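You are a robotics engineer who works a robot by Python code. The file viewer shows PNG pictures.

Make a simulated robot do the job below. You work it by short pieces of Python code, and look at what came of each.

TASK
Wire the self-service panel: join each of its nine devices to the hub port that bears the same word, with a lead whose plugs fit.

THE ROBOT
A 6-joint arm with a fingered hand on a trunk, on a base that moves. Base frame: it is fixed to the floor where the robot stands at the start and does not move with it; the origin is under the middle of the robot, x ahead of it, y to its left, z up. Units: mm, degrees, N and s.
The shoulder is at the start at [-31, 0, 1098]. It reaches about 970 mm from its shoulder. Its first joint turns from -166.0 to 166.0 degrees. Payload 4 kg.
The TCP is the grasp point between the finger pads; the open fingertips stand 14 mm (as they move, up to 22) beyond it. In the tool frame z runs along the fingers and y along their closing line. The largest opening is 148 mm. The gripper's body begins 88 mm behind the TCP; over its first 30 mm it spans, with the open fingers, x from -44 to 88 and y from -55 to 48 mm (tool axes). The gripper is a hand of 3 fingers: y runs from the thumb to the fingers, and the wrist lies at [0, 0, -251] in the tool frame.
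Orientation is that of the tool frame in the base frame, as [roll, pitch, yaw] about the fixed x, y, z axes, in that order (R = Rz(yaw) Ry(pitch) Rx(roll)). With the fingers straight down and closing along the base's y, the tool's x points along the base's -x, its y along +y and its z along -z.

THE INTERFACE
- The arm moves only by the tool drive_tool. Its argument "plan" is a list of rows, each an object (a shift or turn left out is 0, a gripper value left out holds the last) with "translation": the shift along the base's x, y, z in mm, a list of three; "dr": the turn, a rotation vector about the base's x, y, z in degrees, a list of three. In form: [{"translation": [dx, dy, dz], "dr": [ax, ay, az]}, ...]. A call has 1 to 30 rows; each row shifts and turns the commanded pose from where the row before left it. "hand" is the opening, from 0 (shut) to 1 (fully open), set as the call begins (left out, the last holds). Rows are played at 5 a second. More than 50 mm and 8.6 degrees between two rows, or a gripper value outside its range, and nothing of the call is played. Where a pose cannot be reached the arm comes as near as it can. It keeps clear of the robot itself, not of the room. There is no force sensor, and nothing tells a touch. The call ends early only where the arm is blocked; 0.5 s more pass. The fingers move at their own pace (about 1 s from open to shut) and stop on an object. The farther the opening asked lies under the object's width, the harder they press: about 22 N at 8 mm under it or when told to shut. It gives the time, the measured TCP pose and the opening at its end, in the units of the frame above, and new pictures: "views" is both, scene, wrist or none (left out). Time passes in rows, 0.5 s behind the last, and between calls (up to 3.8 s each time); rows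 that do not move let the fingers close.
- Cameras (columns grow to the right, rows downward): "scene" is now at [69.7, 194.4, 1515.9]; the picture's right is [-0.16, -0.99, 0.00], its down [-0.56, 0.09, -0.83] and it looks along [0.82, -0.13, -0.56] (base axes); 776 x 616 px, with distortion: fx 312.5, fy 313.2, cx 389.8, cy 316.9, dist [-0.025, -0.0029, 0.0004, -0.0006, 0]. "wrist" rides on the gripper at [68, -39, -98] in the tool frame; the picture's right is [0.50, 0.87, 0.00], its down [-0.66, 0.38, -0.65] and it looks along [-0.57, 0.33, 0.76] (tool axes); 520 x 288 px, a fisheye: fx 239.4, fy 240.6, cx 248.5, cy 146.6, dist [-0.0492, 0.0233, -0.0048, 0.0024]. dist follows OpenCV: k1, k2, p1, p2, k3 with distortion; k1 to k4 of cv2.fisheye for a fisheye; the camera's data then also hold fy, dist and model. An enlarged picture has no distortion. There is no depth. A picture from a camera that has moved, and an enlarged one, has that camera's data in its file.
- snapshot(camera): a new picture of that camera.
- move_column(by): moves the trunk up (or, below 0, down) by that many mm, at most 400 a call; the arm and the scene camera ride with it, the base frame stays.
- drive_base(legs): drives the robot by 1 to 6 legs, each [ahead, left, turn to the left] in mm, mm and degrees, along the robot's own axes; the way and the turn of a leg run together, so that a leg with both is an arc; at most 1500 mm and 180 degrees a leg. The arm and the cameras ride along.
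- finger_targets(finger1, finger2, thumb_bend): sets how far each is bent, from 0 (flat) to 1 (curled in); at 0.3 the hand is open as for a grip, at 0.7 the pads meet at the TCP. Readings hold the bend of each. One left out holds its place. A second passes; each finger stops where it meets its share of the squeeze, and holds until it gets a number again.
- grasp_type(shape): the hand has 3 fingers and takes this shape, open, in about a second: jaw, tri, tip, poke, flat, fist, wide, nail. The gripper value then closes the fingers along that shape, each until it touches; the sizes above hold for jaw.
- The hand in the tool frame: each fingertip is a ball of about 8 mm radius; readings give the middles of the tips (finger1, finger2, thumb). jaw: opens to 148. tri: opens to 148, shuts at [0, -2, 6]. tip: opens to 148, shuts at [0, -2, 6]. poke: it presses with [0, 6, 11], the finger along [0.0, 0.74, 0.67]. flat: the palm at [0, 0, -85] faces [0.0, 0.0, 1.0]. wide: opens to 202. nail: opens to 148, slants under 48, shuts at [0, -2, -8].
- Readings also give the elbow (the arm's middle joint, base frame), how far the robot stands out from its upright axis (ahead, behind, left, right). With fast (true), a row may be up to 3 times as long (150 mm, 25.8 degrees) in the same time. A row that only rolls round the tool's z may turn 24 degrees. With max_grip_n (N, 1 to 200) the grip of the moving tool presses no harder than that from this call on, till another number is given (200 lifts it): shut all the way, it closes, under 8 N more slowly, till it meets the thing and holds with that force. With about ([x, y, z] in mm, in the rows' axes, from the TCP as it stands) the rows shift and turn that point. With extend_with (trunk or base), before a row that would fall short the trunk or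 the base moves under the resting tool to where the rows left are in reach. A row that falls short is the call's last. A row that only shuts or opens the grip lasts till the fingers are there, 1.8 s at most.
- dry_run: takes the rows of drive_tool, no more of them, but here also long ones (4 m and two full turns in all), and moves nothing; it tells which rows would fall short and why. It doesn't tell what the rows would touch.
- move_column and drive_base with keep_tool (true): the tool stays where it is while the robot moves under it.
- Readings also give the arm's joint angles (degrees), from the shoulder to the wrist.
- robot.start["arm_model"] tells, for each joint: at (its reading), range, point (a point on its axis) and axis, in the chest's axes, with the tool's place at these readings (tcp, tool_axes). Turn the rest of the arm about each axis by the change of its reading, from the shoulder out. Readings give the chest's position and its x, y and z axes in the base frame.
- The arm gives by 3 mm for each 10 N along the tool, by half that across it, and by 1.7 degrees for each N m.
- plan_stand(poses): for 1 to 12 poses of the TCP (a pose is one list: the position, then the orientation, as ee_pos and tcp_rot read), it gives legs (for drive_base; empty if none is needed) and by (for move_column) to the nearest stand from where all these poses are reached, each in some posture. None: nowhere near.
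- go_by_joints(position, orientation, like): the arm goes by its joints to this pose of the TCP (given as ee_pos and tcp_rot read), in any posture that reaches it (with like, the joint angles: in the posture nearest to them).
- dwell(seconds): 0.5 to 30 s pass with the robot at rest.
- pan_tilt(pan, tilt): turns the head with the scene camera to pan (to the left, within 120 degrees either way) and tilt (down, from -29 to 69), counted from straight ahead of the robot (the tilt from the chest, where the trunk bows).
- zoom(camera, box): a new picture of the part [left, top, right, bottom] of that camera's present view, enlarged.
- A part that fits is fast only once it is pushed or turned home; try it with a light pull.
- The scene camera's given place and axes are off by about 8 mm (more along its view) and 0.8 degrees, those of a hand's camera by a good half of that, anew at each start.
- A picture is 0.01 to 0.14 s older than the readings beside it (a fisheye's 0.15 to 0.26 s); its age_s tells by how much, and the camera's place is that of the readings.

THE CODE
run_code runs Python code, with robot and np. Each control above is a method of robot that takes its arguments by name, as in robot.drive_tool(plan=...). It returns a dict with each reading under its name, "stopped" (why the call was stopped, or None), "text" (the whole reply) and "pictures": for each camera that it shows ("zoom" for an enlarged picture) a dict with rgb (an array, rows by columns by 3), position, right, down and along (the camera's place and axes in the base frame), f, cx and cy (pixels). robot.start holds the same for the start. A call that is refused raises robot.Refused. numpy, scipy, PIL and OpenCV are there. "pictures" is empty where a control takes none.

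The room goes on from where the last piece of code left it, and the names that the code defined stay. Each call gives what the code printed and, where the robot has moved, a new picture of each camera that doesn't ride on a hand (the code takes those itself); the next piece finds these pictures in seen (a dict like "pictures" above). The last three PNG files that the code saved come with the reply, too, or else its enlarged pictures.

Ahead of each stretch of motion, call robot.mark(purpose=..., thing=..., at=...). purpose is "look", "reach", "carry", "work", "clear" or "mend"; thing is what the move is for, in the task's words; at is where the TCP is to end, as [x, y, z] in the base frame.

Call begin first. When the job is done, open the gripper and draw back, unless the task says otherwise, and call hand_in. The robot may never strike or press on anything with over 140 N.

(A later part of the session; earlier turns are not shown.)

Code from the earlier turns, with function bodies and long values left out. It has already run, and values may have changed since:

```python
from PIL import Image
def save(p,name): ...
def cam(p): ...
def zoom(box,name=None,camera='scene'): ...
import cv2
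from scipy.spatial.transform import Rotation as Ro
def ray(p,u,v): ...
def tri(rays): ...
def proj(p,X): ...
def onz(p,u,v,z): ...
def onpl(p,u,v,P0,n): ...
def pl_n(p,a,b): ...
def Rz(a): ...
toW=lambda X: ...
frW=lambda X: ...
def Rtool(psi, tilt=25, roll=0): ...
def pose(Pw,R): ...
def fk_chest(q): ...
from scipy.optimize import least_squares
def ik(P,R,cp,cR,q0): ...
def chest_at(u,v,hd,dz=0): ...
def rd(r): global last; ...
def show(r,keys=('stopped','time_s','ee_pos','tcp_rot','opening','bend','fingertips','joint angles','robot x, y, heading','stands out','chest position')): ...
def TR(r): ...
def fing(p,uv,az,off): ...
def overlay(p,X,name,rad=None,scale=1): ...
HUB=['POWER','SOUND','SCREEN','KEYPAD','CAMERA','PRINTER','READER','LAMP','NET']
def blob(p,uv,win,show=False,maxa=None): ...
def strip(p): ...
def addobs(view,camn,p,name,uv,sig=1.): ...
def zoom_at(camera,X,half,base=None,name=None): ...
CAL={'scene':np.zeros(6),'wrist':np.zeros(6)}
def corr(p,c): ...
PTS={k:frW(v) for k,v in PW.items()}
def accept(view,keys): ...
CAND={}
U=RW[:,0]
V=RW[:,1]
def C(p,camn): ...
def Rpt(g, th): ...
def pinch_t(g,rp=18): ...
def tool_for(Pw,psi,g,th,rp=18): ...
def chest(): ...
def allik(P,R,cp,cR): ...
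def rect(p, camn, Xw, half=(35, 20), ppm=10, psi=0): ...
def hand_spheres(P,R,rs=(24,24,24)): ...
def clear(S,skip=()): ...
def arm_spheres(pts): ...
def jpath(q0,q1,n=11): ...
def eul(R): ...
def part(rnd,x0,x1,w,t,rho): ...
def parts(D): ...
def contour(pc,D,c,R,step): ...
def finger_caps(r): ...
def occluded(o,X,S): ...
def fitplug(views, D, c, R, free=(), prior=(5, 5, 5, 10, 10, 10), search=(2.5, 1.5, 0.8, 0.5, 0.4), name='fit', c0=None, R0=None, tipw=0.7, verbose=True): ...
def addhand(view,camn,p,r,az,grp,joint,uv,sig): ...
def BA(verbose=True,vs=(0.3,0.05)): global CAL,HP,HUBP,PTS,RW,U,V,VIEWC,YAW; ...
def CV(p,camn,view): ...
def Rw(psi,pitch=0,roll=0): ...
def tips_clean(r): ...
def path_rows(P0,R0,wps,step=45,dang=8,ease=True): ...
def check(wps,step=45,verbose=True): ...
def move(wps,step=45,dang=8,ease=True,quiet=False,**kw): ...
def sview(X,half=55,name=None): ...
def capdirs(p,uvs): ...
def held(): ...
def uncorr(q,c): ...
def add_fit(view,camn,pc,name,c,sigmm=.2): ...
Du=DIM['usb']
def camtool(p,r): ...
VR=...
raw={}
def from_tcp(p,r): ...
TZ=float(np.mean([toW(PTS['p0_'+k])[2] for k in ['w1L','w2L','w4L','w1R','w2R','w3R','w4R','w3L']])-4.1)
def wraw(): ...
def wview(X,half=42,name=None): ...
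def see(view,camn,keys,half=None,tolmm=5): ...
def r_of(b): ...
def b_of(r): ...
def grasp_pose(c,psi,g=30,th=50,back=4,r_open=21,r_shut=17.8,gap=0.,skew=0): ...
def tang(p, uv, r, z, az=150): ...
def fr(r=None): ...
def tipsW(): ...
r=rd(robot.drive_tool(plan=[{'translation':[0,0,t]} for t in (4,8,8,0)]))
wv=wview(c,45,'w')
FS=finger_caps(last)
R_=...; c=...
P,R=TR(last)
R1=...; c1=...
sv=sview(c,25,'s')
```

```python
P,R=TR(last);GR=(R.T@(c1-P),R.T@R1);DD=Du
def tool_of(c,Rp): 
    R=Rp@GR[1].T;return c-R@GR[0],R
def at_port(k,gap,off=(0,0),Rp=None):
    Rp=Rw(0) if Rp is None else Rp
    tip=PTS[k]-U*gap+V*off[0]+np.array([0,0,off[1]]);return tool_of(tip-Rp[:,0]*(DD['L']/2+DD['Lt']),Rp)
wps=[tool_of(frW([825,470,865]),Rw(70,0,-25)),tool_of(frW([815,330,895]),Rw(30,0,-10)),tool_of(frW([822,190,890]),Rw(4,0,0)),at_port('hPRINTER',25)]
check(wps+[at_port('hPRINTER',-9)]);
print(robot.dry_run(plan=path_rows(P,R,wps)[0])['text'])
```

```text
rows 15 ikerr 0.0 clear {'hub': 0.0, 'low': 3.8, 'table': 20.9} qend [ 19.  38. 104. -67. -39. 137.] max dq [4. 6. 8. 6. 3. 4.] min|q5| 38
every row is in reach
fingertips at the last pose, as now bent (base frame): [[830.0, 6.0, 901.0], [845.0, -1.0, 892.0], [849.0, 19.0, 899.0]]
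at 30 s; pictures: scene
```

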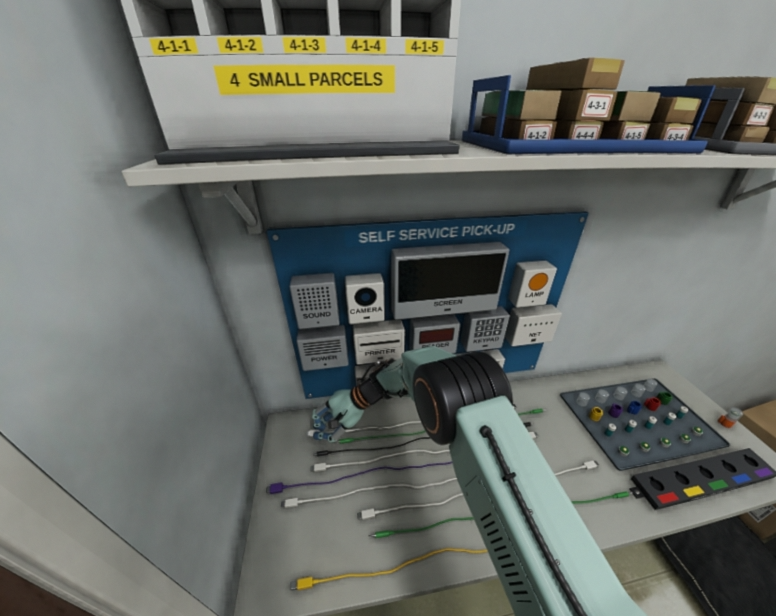

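```python
FTAB=np.array([[-10.7,7.9,-12.1,33.6,-35.7,-12.1],[11.8,24.4,-13.1,45.3,-38.4,6],[33,47.7,-8.8,56.8,-41.7,6],[82,80,-15,68,-52,6]])
def fjoints(r):
    v=[np.interp(r,FTAB[:,0],FTAB[:,i]) for i in range(1,6)];return (r,v[4]),(v[0],v[1]),(v[2],v[3]),(36,-88)
def hand_spheres(P,R,rs=None):
    S=[];rs=RS
    for az,r in zip((30,150,-90),rs):
        e=np.array([np.cos(np.radians(az)),np.sin(np.radians(az)),0]);J=[e*a+[0,0,b] for a,b in fjoints(r)]
        for a,b,ra,rb in [(J[0],J[1],9.5,11),(J[1],J[2],11,12),(J[2],J[3],12,12)]:
            for s in (0,.5): S.append([*(a+(b-a)*s),ra+(rb-ra)*s])
        S.append([*(e*32-np.array([0,0,103])),17])
    S+= [[0,0,-120,40],[0,0,-150,38],[0,0,-180,40],[0,0,-215,45],[0,0,-251,52],[76,-44,-103,20],[55,-32,-112,10],[65,-38,-128,6]]
    S=np.array(S);return np.c_[toW(S[:,:3]@R.T+P),S[:,3]]
RS=(-10.7,18,18)
def finger_caps(r,k=1.):
    P,R=TR(r);S=[]
    for az,tp in zip((30,150,-90),r['fingertips']):
        e=np.array([np.cos(np.radians(az)),np.sin(np.radians(az)),0]);J=[e*a+[0,0,b] for a,b in fjoints(np.array(tp)@e)];J[0]=np.array(tp)+e*1.0+[0,0,.7]
        for a,b,ra,rb in [(J[0],J[1],10.3,11.5),(J[1],J[2],11.5,12),(J[2],J[3],12,12)]:
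            for s in np.linspace(0,1,7): S.append([*(R@(a+(b-a)*s)+P),(ra+(rb-ra)*s)*k])
    return np.array(S)
wps=[tool_of(frW([822,480,855]),Rw(70,0,-27))]+wps[1:]
check(wps+[at_port('hPRINTER',-9)]);
move(wps,step=40);fr()
c,R_=held();wv=wview(c+R_[:,0]*15,55,'w');sv=sview(c,70,'s')
```

```text
rows 15 ikerr 0.0 clear {'hub': 8.1, 'low': 3.8, 'wall': 39.9, 'table': 21.6} qend [ 19.  38. 104. -67. -39. 137.] max dq [4. 6. 9. 6. 4. 4.] min|q5| 38
t 33.3 at [836.7 131.1 901.6] err [-1.  -0.3  1.2] [-0.04, 0.37, -0.11] q [ 21.  35. 111. -64. -41. 132.] bend [0.82, 0.71, 0.66]
t 33.3 bend [0.82, 0.71, 0.66] r,t,z [[-10.7, -0.5, -12.1], [7.6, 0.6, 4.4], [16.4, -0.1, 6.6]]
at 33 s; pictures: scene, w.png, s.png
```

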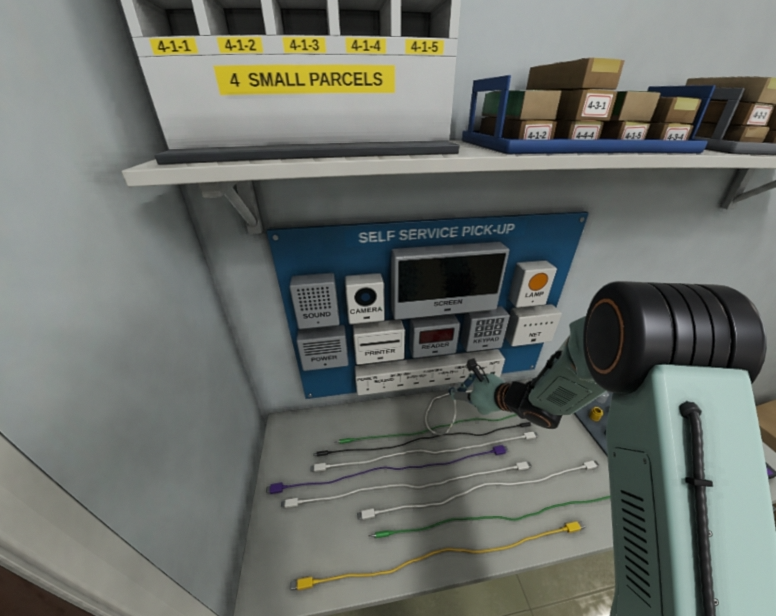

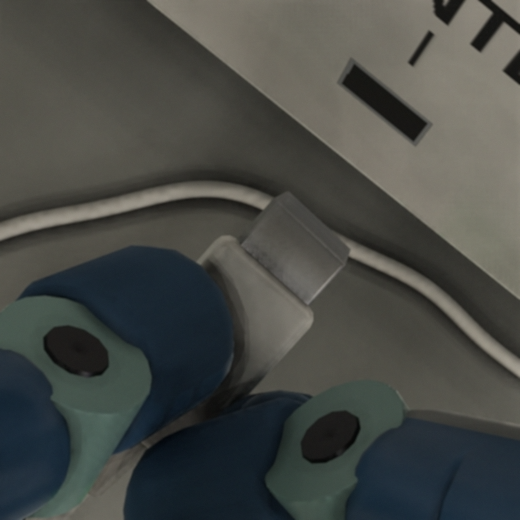

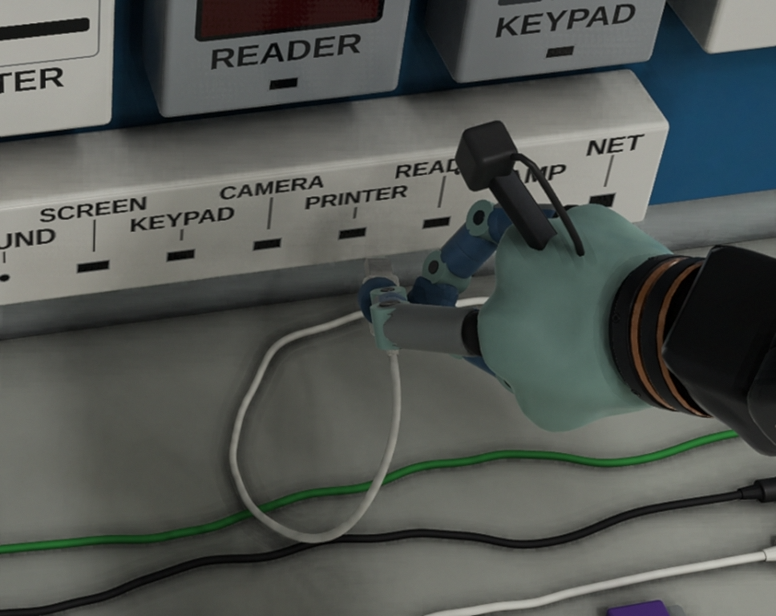

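```python
FS=finger_caps(last);wv=wview(c,42)
c1,R1,_=fitplug([(wv,FS)],Du,c,R_,prior=(3,3,3,10,8,8),name='fit1',search=(2.5,1.5,1,.8,.5))
P,R=TR(last);print('tips in plug frame',(np.array(last['fingertips'])@R.T+P-c1)@R1)
got=see('w6','wrist',['h'+k for k in HUB]+['dREADER','dKEYPAD','dPRINTER'],tolmm=4)
gots=see('s6','scene',['hPOWER','hKEYPAD','hPRINTER','hREADER','dREADER','dKEYPAD'],tolmm=3)
```

```text
fit c [839.68, 145.26, 891.47] rpy [2.0, -14.5, -4.8] {} n [83] sd [0.49, 0.15, 1.12, 3.96, 2.68, 1.32]
tips in plug frame [[-14.5 -14.1  15.8]
 [ -1.2 -16.3   2.5]
 [ -0.8   3.5   9.3]]
hCAMERA [-1.57, -0.55] 50; hPRINTER [-1.58, -0.03] 47; hREADER [-1.5, 0.58] 47; hLAMP [-1.39, 1.19] 11; hNET [-1.2, 1.74] 71; dKEYPAD [0.54, 0.6] 118; 
hPOWER [0.17, -0.01] 26; hKEYPAD [0.12, -0.02] 58; hPRINTER [0.03, 0.01] 56; hREADER [0.22, -0.03] 56; dREADER [0.23, 0.1] 53; dKEYPAD [0.26, -0.0] 53;
at 33 s; pictures: fit1.png, see_wrist.png, see_scene.png
```

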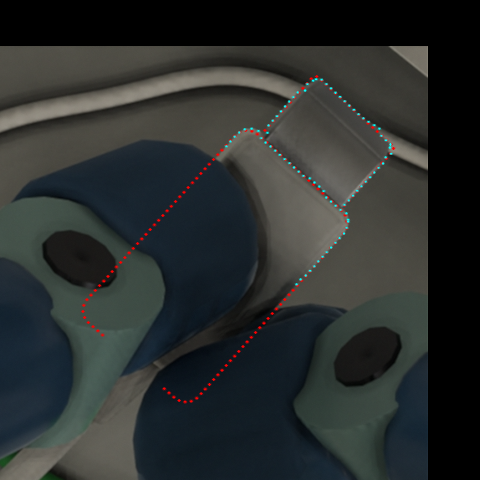

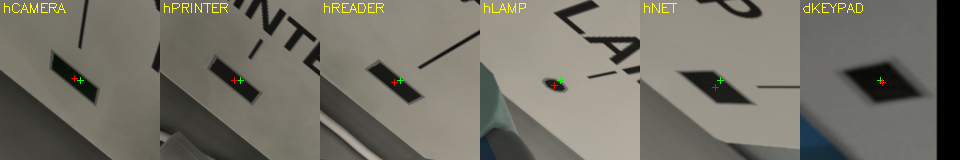

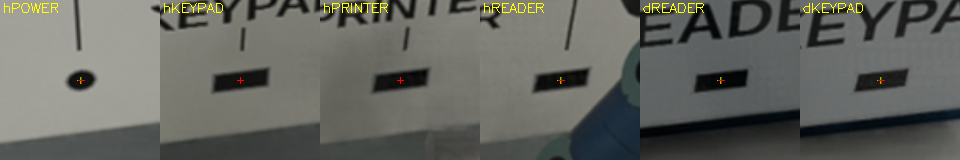

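```python
accept('w6',got);accept('s6',gots);BA(vs=(0.6,0.1));print(np.round(VIEWC['w6'],2).tolist(),np.round(VIEWC['s6'],2).tolist())
def wview(X,half=42,name=None,vc=0):
    wb=C(wraw(),'wrist');return corr(from_tcp(zoom_at('wrist',X,half,wb,name),last),CAL['wrist']+vc)
def sview(X,half=55,name=None,vc=0):
    sb=C(robot.snapshot(camera='scene')['pictures']['scene'],'scene');return corr(zoom_at('scene',X,half,sb,name),CAL['scene']+vc)
wv=wview(c1,42,vc=VIEWC['w6']);sv=sview(c1+R1[:,0]*15,20,'s',vc=VIEWC['s6'])
c2,R2,_=fitplug([(wv,FS),(sv,FS)],Du,c1,R1,prior=(3,3,3,10,8,8),name='fit1',search=(2.5,1.5,1,.8,.5))
print('tips in plug frame',(np.array(last['fingertips'])@R.T+P-c2)@R2)
```

```text
scene [3.78, -3.2, 2.52, -0.41, 0.85, 0.89] [0.9, 0.77, 0.53, 0.07, 0.08, 0.07]
wrist [1.32, -4.68, 2.79, 0.11, 0.21, -0.11] [0.45, 0.44, 0.87, 0.07, 0.08, 0.07]
hub [-8.87, 888.24, 367.49, 888.85, 43.99] [0.07, 0.6, 1.19, 0.94, 0.04] cost 92.4 314
[0.62, 0.3, 0.55, 0.08, 0.04, -0.3] [-0.05, -0.07, 0.07, -0.01, 0.0, 0.0]
fit c [842.16, 145.93, 887.44] rpy [12.1, -24.3, -4.4] {} n [63, 55] sd [0.34, 0.12, 0.59, 1.96, 2.66, 0.93]
tips in plug frame [[-12.7  -8.8  24.8]
 [ -1.9 -13.8  10.1]
 [ -0.1   6.9  13.1]]
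at 33 s; pictures: s.png, fit1.png
```

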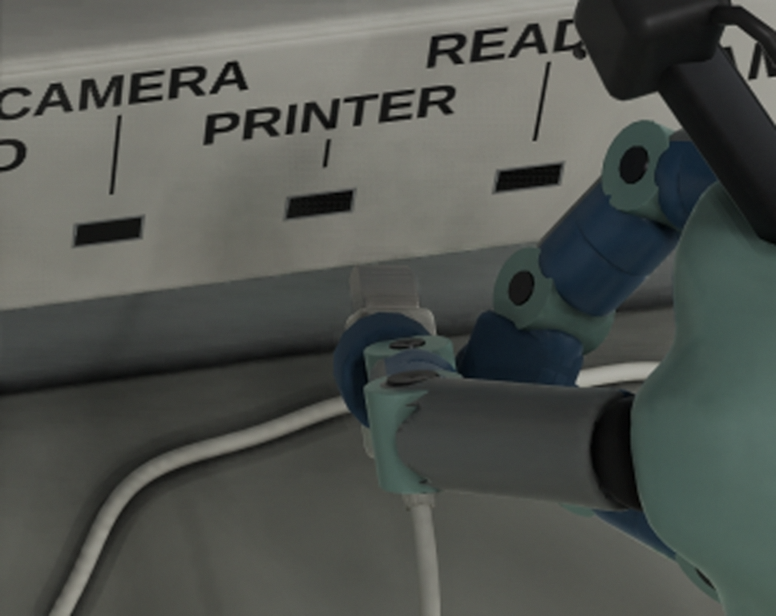

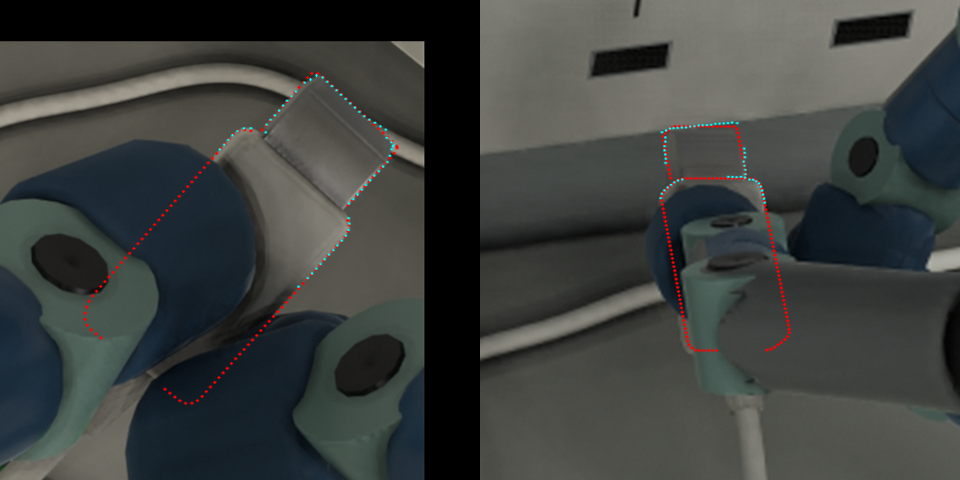

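```python
p=robot.snapshot(camera='wrist')['pictures']['wrist'];q=from_tcp(p,last);Rq=np.c_[q['right'],q['down'],q['along']]
print('given vs tcp',Rq.T@(np.array(p['position'])-q['position']),np.round(np.degrees(Ro.from_matrix(Rq.T@np.c_[p['right'],p['down'],p['along']]).as_rotvec()),2).tolist())
for v,p in raw.items():
    if v[0]=='w':
        q=from_tcp(p,VR[v]);Rq=np.c_[q['right'],q['down'],q['along']];print(v,Rq.T@(np.array(p['position'])-q['position']),np.round(np.degrees(Ro.from_matrix(Rq.T@np.c_[p['right'],p['down'],p['along']]).as_rotvec()),2).tolist(),np.round(VIEWC[v],2).tolist())
def big(p,name,k=1.8):
    Image.fromarray(cv2.resize(np.clip(p['rgb'].astype(float)*1.4,0,255).astype(np.uint8),None,fx=k,fy=k,interpolation=cv2.INTER_CUBIC)).save(name+'.png')
wv=wview(c2-R2[:,0]*2,50,vc=VIEWC['w6']);big(wv,'w')
sv=sview(c2,12,vc=VIEWC['s6']);big(sv,'s',1.2)
```

```text
given vs tcp [-1.6  0.9  0.8] [0.1, -0.13, -0.19]
w0 [-0.5 -0.6  0.5] [0.14, 0.18, -0.11] [0.31, -0.27, 0.07, 0.05, 0.07, 0.06]
w1 [-1.9 -1.3  0.5] [0.03, -0.0, 0.02] [-0.01, 0.57, 0.88, -0.01, -0.01, 0.24]
w2 [-1.9 -1.  -0.2] [-0.15, -0.13, 0.0] [-0.85, -0.04, -1.17, -0.17, -0.08, 0.01]
w4 [ 0.4  1.2 -0.5] [0.07, -0.09, -0.09] [0.08, 0.5, 0.03, -0.03, 0.01, -0.0]
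w5 [-3.7 -2.3  0.2] [-0.09, 0.04, 0.17] [-0.24, -0.42, -0.17, 0.04, -0.02, 0.0]
at 33 s; pictures: w.png, s.png
```

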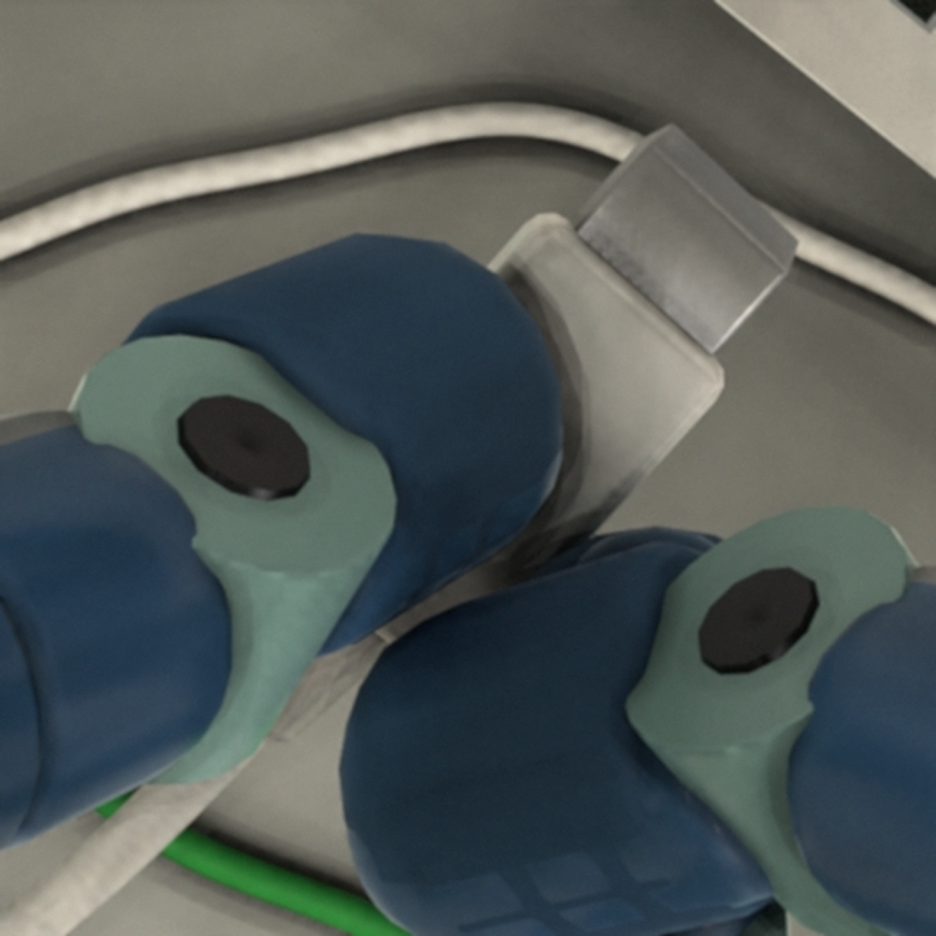

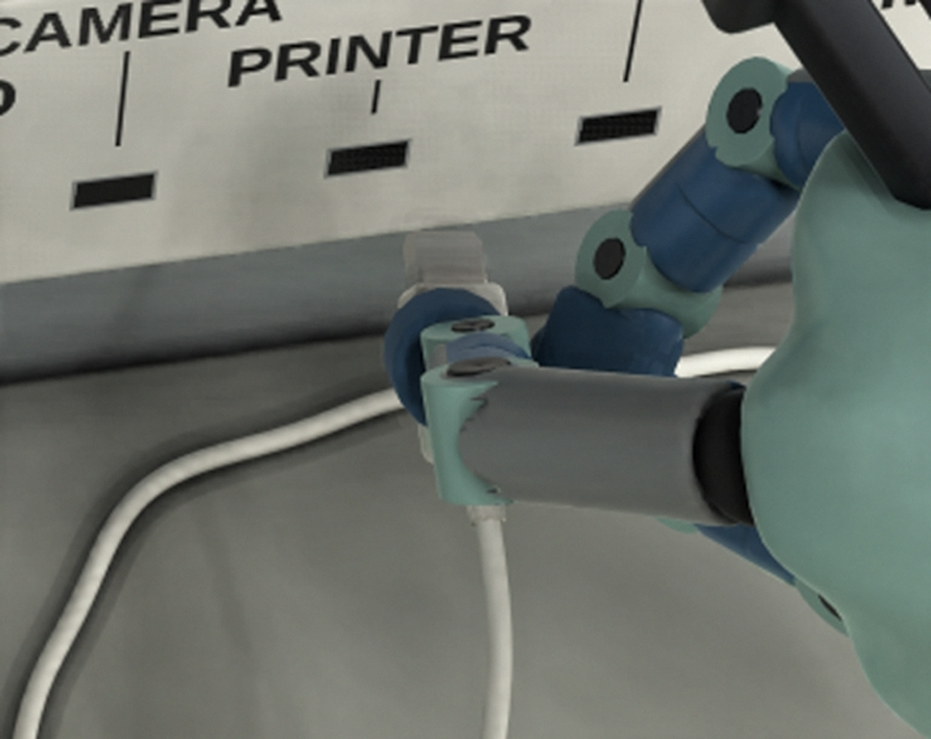

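```python
def un(uv,k): return ((uv[0]+.5)/k-.5,(uv[1]+.5)/k-.5)
def tr2(a,b,k=(1.8,1.2)):
    X,e=tri([ray(wv,*un(a,k[0])),ray(sv,*un(b,k[1]))]);print(toW(X),np.round(e,2));return X
A=tr2((672,125),(410,234));B=tr2((797,240),(474,229));E=tr2((250,715),(488,514));F=tr2((552,215),(402,296));G=tr2((722,378),(502,287))
d=toW((A+B)/2-E);print(d,np.linalg.norm(d),np.degrees(np.arctan2(d[2]-1.5,d[0])),np.degrees(np.arctan2(d[1],d[0])),np.linalg.norm(A-B),np.linalg.norm(F-G))
```

```text
[863.  149.5 897.5] [0.2 0.2]
[862.1 138.9 897.6] [0.1 0.1]
[820.7 148.4 878. ] [0.1 0.1]
[856.2 152.4 890.7] [0.1 0.1]
[853.1 137.1 893.6] [0.4 0.4]
[41.9 -4.2 19.5] 46.372004874697645 23.251827039213946 -5.698895863110044 10.61292078186332 15.815440644419455
at 33 s; pictures: none, as the robot has not moved
```

```python
c2,R2,_=fitplug([(wv,FS),(sview(c1+R1[:,0]*15,20,vc=VIEWC['s6']),FS)],Du,c2,Rw(-5.5,-23,5),prior=(3,3,3,4,1,1),name='fit1',search=(1.5,1,.8,.5))
P,R=TR(last);GR=(R.T@(c2-P),R.T@R2);print('tips in plug frame',(np.array(last['fingertips'])@R.T+P-c2)@R2,'tool z in plug',R2.T@R[:,2])
RS=(-10.7,8,16.5)
Pt,Rt=at_port('hPRINTER',-9.3);S=hand_spheres(Pt,Rt);print(clear(S));i=np.argsort(-(S[:,0]+S[:,3]))[:4];print(i,S[i])
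check([at_port('hPRINTER',15),at_port('hPRINTER',-9.3)]);
```

```text
fit c [842.0, 145.99, 887.61] rpy [6.2, -23.3, -4.8] {} n [81, 52] sd [0.19, 0.13, 0.37, 2.43, 1.04, 1.2]
tips in plug frame [[-12.9 -11.5  23.3]
 [ -1.8 -14.8   8.3]
 [ -0.3   5.4  13.5]] tool z in plug [ 0.4  0.3 -0.9]
{'hub': -10.1, 'low': -19.0, 'up': 38.1, 'wall': 29.5, 'shelf': 265.4, 'table': 110.6, 'lwall': 489.1, 'tray': 309.2}
[26  4  3  5] [[ 887.5  157.5 1037.9   20. ]
 [ 890.9  113.3  945.9   12. ]
 [ 884.4  121.3  931.8   11.5]
 [ 881.1  105.1  968.8   12. ]]
rows 5 ikerr 38.4 clear {'hub': -10.1, 'low': -19.0, 'up': 38.1, 'wall': 29.5} qend [  17.   36.   97. -102.  -29.  172.] max dq [ 1.  2.  5. 18.  5. 19.] min|q5| 29
at 33 s; pictures: fit1.png
```

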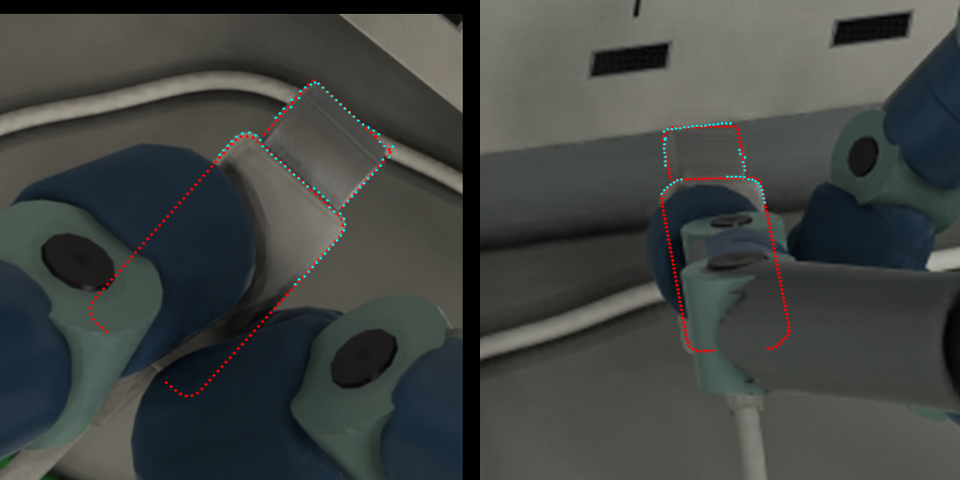

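```python
w_a=wview(c2,42,vc=VIEWC['w6'])
r=rd(robot.dwell(seconds=1.0));fr()
w_b=wview(c2,42,vc=VIEWC['w6'])
print(w_a['cx'],w_b['cx'],w_a['cy'],w_b['cy'])
Image.fromarray(np.hstack([w_a['rgb'],w_b['rgb']])).save('w.png')
def face(p,k,half=(14,9),ppm=25):
    a,b=np.meshgrid(np.arange(-half[0]*ppm,half[0]*ppm)/ppm,np.arange(-half[1]*ppm,half[1]*ppm)/ppm)
    X=PTS[k]-np.outer(a.ravel(),V)-np.outer(b.ravel(),[0,0,1]);uv=proj(p,X).astype(np.float32)
    return cv2.remap(p['rgb'],uv[:,0].reshape(a.shape),uv[:,1].reshape(a.shape),cv2.INTER_CUBIC)
Image.fromarray(np.vstack([np.hstack([face(wview(PTS[k],30,vc=VIEWC['w6']),k,(10,7)) for k in ks]) for ks in (('hPRINTER','hREADER'),('hLAMP','hNET'))])).save('f.png')
```

```text
t 34.3 bend [0.82, 0.71, 0.67] r,t,z [[-10.7, -0.5, -12.1], [7.6, 0.6, 4.4], [16.4, -0.1, 6.6]]
403.9 401.3 362.8 361.8
at 34 s; pictures: scene, w.png, f.png
```

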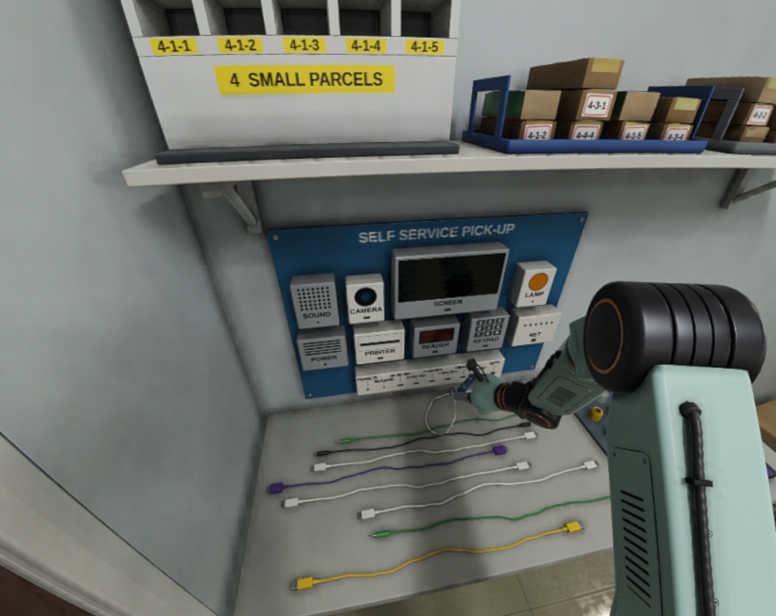

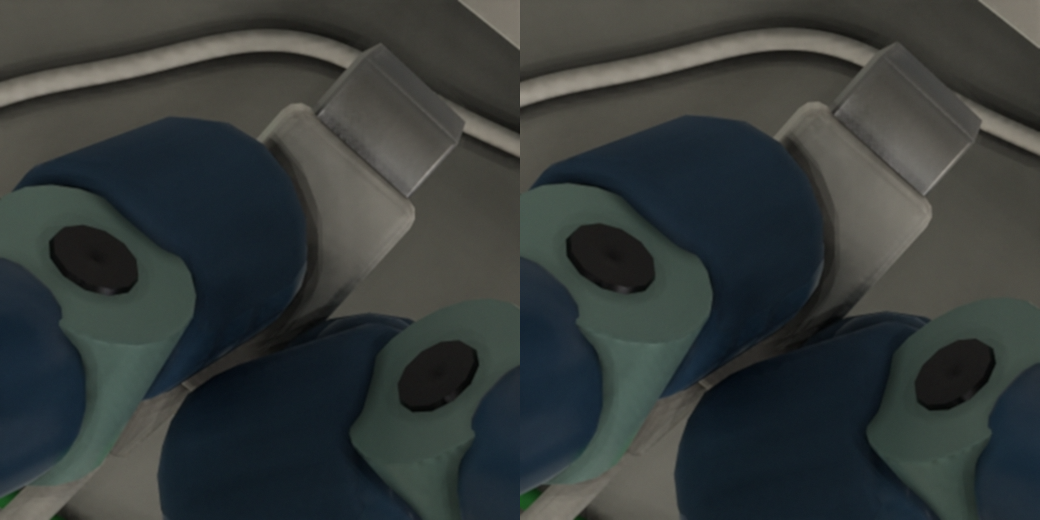

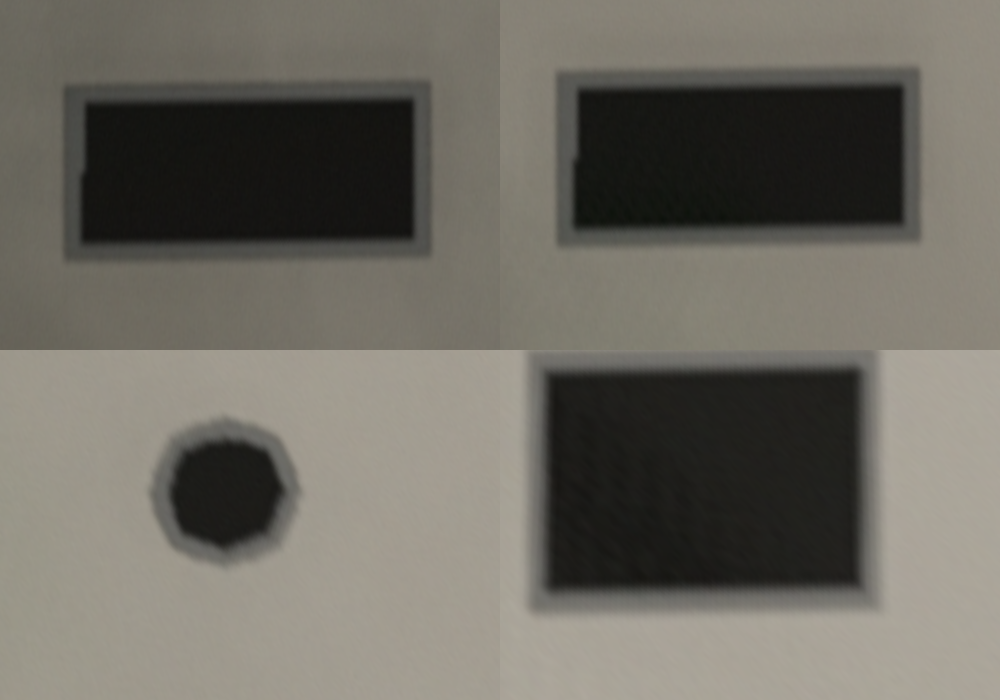

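```python
P,R=TR(last)
Pt,Rt=at_port('hPRINTER',5,(0,-2),Rw(-1.5,-15,2));check([(Pt,Rt)])
move([(Pt,Rt)],step=12,dang=3);fr()
VN=[6]
def local(keysw,keyss=(),tol=4):
    # per-view corrections from the ports seen now
    VN[0]+=1;out={}
    for camn,keys in (('wrist',keysw),('scene',keyss)):
        v=camn[0]+str(VN[0]);got=see(v,camn,keys,tolmm=tol) if keys else [];ob=[CAND[(v,k)] for k in got]
        def res(x):
            e=[(proj(corr(o[2],CAL[camn]+x),PTS[o[3]])[0]-o[4:6])/(o[6]*1.5) for o in ob];e=np.ravel(e);e=np.sign(e)*2*np.sqrt(np.log1p(e**2/4))
            return np.r_[e,x/([.7]*3+[.25]*3 if camn=='wrist' else [.5]*3+[.03]*3)]
        s=least_squares(res,np.zeros(6));out[camn]=s.x;print(v,np.round(s.x,2).tolist(),'res',np.round(s.fun[:-6],1).tolist())
    return out
vc=local(['hKEYPAD','hCAMERA','hPRINTER','hREADER','hLAMP','hNET'],['hKEYPAD','hCAMERA','hSCREEN','dREADER'])
c,R_=held();FS=finger_caps(last);wv=wview(c+R_[:,0]*6,45,vc=vc['wrist']);sv=sview(c+R_[:,0]*10,20,vc=vc['scene'])
c2,R2,_=fitplug([(wv,FS),(sv,FS)],Du,c,R_,prior=(2,2,2,4,6,3),name='fit1',search=(1.5,1,.8,.5));big(wv,'w');big(sv,'s',1.2)
```

```text
rows 3 ikerr 0.0 clear {'hub': 15.1, 'low': 32.2} qend [ 18.  36. 102. -85. -31. 155.] max dq [ 1.  0.  5. 11.  5. 11.] min|q5| 31
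t 35.6 at [858.  134.8 894.2] err [-0.  -0.8 -2.1] [-0.06, -0.4, -0.16] q [ 18.  36. 103. -84. -31. 153.] bend [0.82, 0.71, 0.67]
t 35.6 bend [0.82, 0.71, 0.67] r,t,z [[-10.7, -0.5, -12.1], [7.6, 0.6, 4.4], [16.4, -0.1, 6.6]]
hCAMERA [-0.09, -0.29] 33; hPRINTER [-0.34, -0.66] 30; hNET [-0.51, -1.36] 43; 
w7 [0.24, 0.64, -0.79, -0.06, -0.04, 0.16] res [-0.5, -0.4, 0.7, 0.5, -0.1, 0.1]
hKEYPAD [-0.14, -0.09] 58; hCAMERA [0.02, 0.04] 57; hSCREEN [0.04, 0.02] 65; dREADER [0.02, -0.0] 53; 
s7 [0.0, 0.0, 0.0, -0.0, 0.0, -0.0] res [0.5, 0.3, -0.1, -0.2, -0.2, -0.1, -0.1, -0.0]
fit c [860.97, 147.51, 878.82] rpy [4.8, -18.7, -2.9] {} n [55, 55] sd [0.15, 0.11, 0.29, 1.75, 1.02, 0.73]
at 36 s; pictures: scene, fit1.png, w.png, s.png
```

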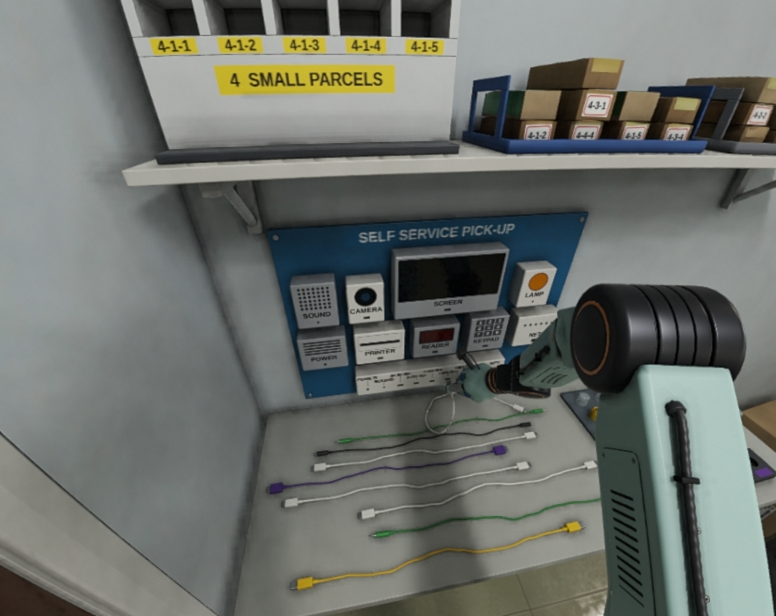

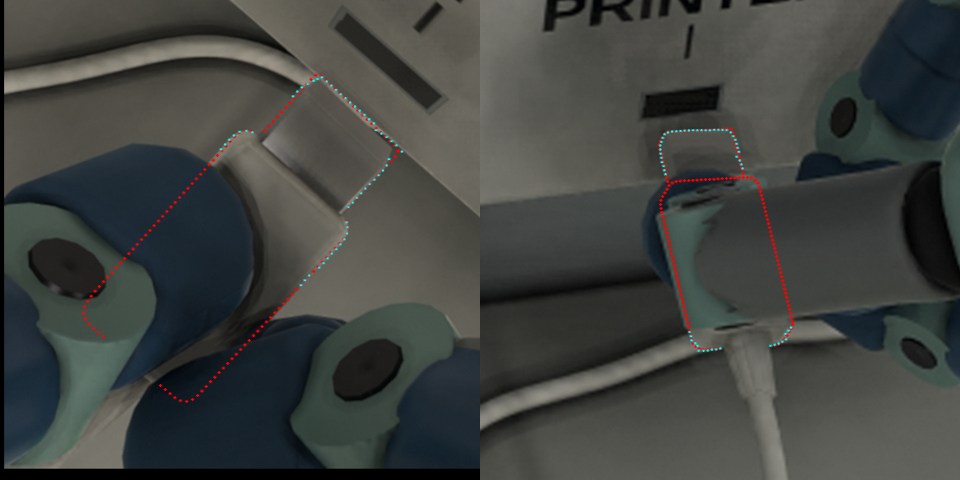

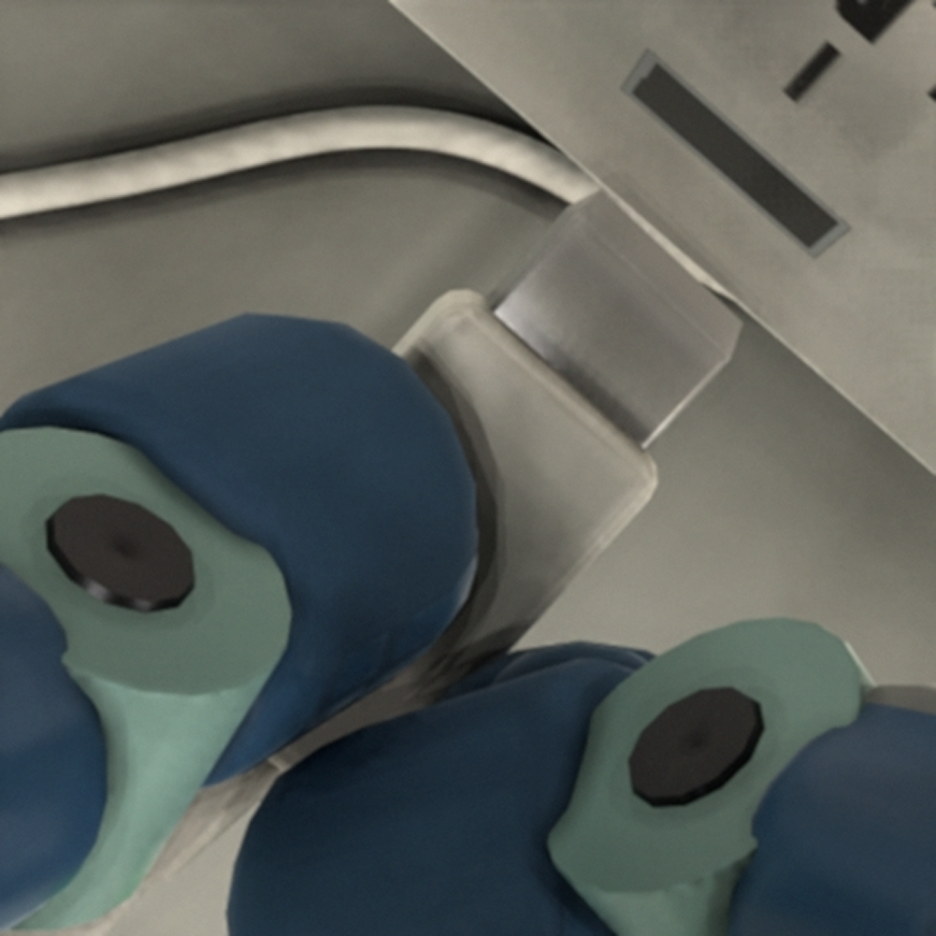

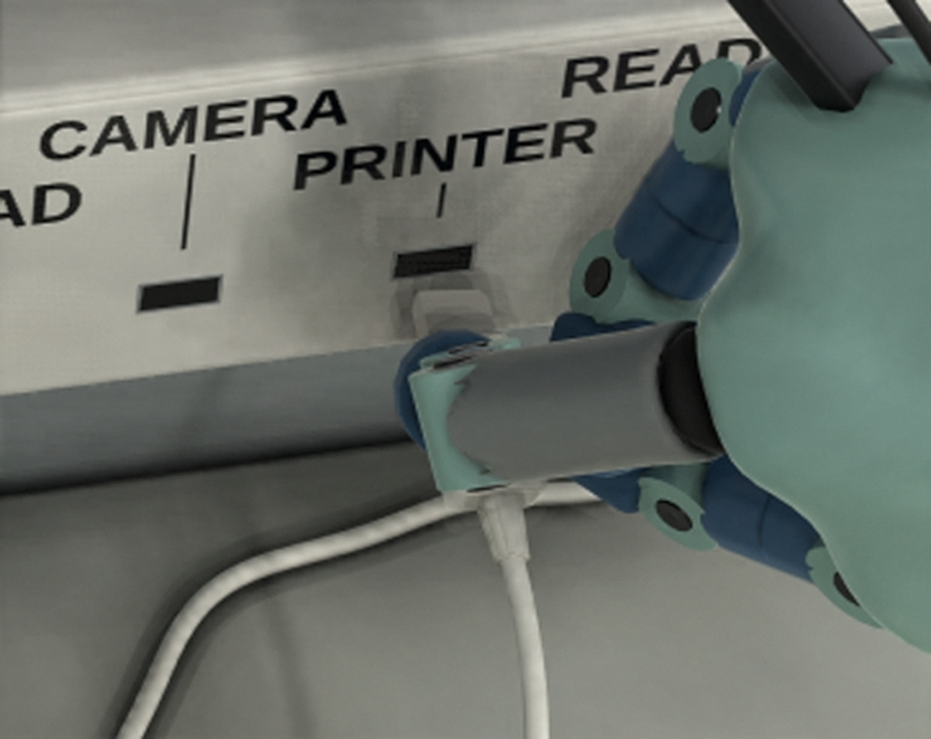

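```python
def tip_of(c,Rp): return c+Rp[:,0]*(DD['L']/2+DD['Lt'])
def setgr(c,Rp):
    global GR
    P,R=TR(last);GR=(R.T@(c-P),R.T@Rp)
def shift(d,n=1,**kw):
    P,_=TR(last);r=rd(robot.drive_tool(plan=[{'translation':(frW(d)/n).tolist()}]*n,**kw));print('asked',np.round(d,2).tolist(),'got',np.round(toW(TR(r)[0]-P),2).tolist(),r['stopped']);return r
def measure(k,keysw,keyss,prior=(1.5,1.5,1.5,3,4,2),scene=True,pics=True):
    global wv,sv,vc
    vc=local(keysw,keyss if scene else ());c,R_=held();FS=finger_caps(last)
    wv=wview(c+R_[:,0]*8,45,vc=vc['wrist']);sv=sview(c+R_[:,0]*10,20,vc=vc['scene'])
    c2,R2,_=fitplug([(wv,FS),(sv,FS)] if scene else [(wv,FS)],DD,c,R_,prior=prior,name='fit1',search=(1.5,1,.8,.5))
    if pics: big(wv,'w',1.5);big(sv,'s',1.)
    print('tip - port',np.round(toW(tip_of(c2,R2)-PTS[k]),2).tolist());return c2,R2
setgr(c2,R2);d=toW(PTS['hPRINTER']-tip_of(c2,R2));print(d)
shift(d+[-1.2,0,-.6],2)
HW=['hKEYPAD','hCAMERA','hREADER','hLAMP','hNET'];HS=['hKEYPAD','hCAMERA','hSCREEN']
c2,R2=measure('hPRINTER',HW,HS)
```

```text
[5.4 1.1 2.6]
asked [4.21, 1.12, 2.02] got [4.15, 1.96, 3.0] None
hKEYPAD [-0.4, -0.44] 32; hCAMERA [-0.11, -0.29] 26; hNET [-0.27, -1.41] 39; 
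w8 [-0.45, -0.06, -0.28, -0.26, 0.16, 0.25] res [0.3, 0.5, -0.4, -1.0, 0.0, 0.3]
hKEYPAD [-0.17, -0.1] 57; hCAMERA [-0.01, 0.02] 56; hSCREEN [0.0, 0.01] 65; 
s8 [0.03, 0.01, -0.01, -0.0, 0.0, -0.0] res [0.5, 0.3, -0.2, -0.2, -0.2, -0.1]
fit c [864.57, 149.56, 882.01] rpy [7.3, -17.4, -1.4] {} n [61, 43] sd [0.13, 0.09, 0.25, 1.6, 0.89, 0.64]
tip - port [-1.63, 1.47, 0.08]
at 36 s; pictures: scene, fit1.png, w.png, s.png
```

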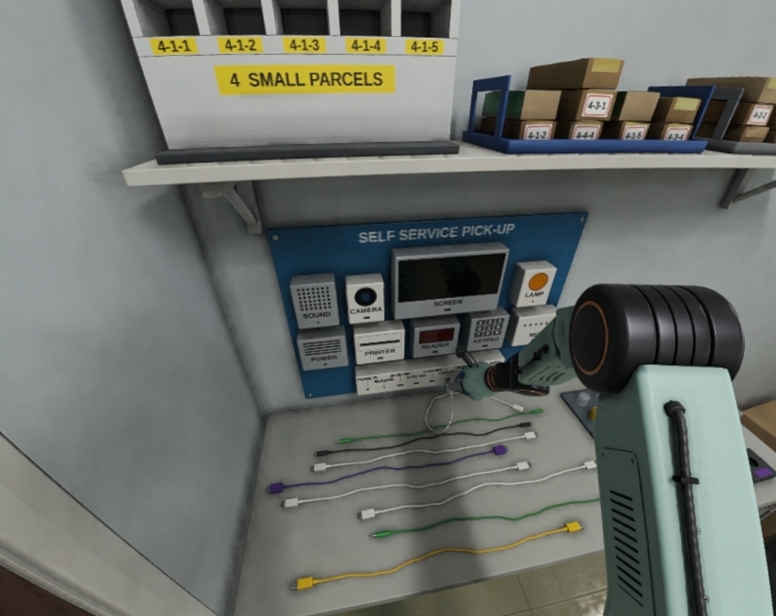

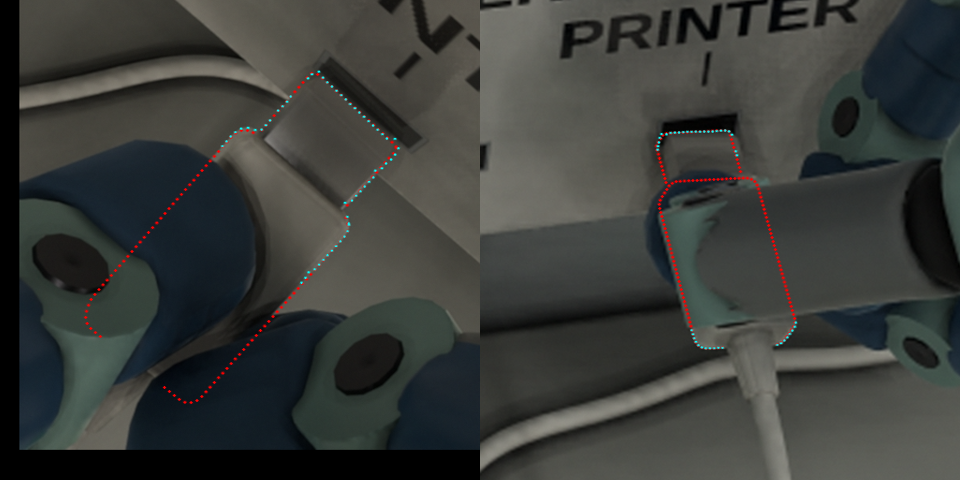

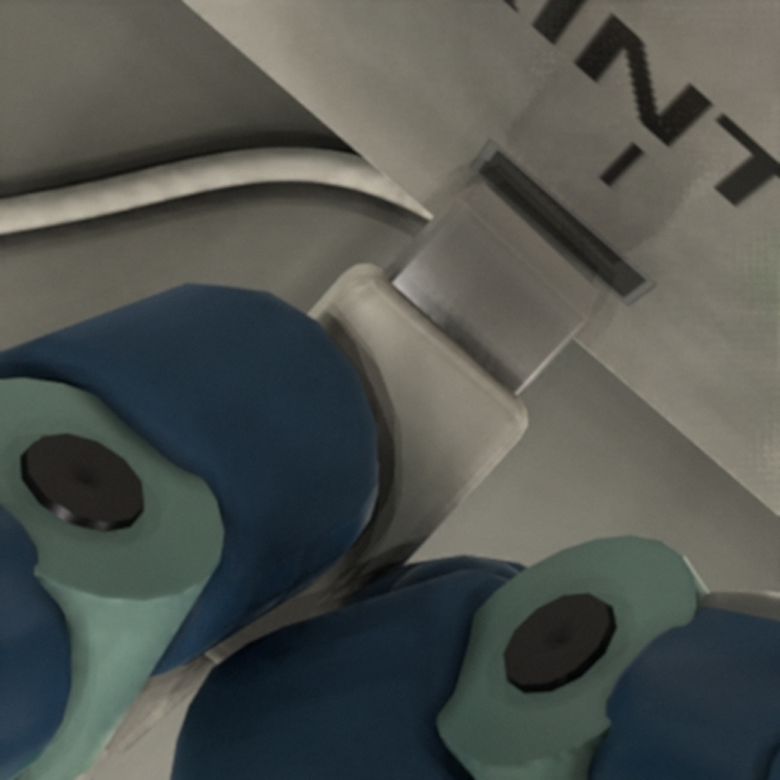

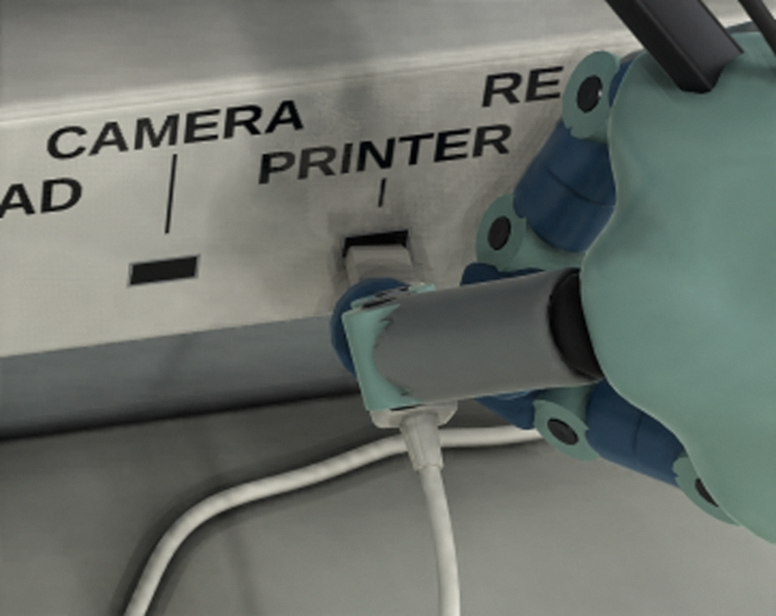

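```python
setgr(c2,Rw(-1.8,-17.4,4.5))
Pt,Rt=at_port('hPRINTER',0.9,(0.1,-0.5),Rw(-1,-16,0.5));Pt2,Rt2=at_port('hPRINTER',-2.5,(0.1,0.3),Rw(-1,-16,0.5))
P,R=TR(last)
rows=[{'translation':(Pt-P).tolist(),'dr':np.degrees(Ro.from_matrix(Rt@R.T).as_rotvec()).tolist()},{'translation':[0,0,0]},{'translation':((Pt2-Pt)/2).tolist()},{'translation':((Pt2-Pt)/2).tolist()}]
robot.mark(purpose='work',thing='white lead plug into hub port PRINTER',at=at_port('hPRINTER',-9.3,Rp=Rw(0,-16))[0].tolist())
r=rd(robot.drive_tool(plan=rows));print(toW(TR(r)[0]-Pt2));fr()
c2,R2=measure('hPRINTER',HW,HS)
```

```text
[ 0.2 -0.9 -0.6]
t 37.4 bend [0.82, 0.71, 0.67] r,t,z [[-10.7, -0.5, -12.1], [7.6, 0.6, 4.4], [16.4, -0.1, 6.6]]
hKEYPAD [0.27, 0.22] 28; hCAMERA [-0.12, -0.03] 26; 
w9 [0.39, 0.42, -0.66, 0.06, -0.04, -0.06] res [-0.5, -0.2, 0.6, 0.3]
hKEYPAD [-0.2, -0.1] 57; hCAMERA [-0.02, 0.01] 57; hSCREEN [-0.07, 0.01] 65; 
s9 [0.05, 0.01, 0.0, -0.0, 0.0, -0.0] res [0.4, 0.3, -0.3, -0.1, -0.1, -0.2]
fit c [866.61, 147.71, 883.9] rpy [1.3, -13.6, -1.8] {} n [58, 42] sd [0.16, 0.13, 0.34, 1.68, 1.02, 0.62]
tip - port [0.81, -0.53, 0.49]
at 38 s; pictures: scene, fit1.png, w.png, s.png
```

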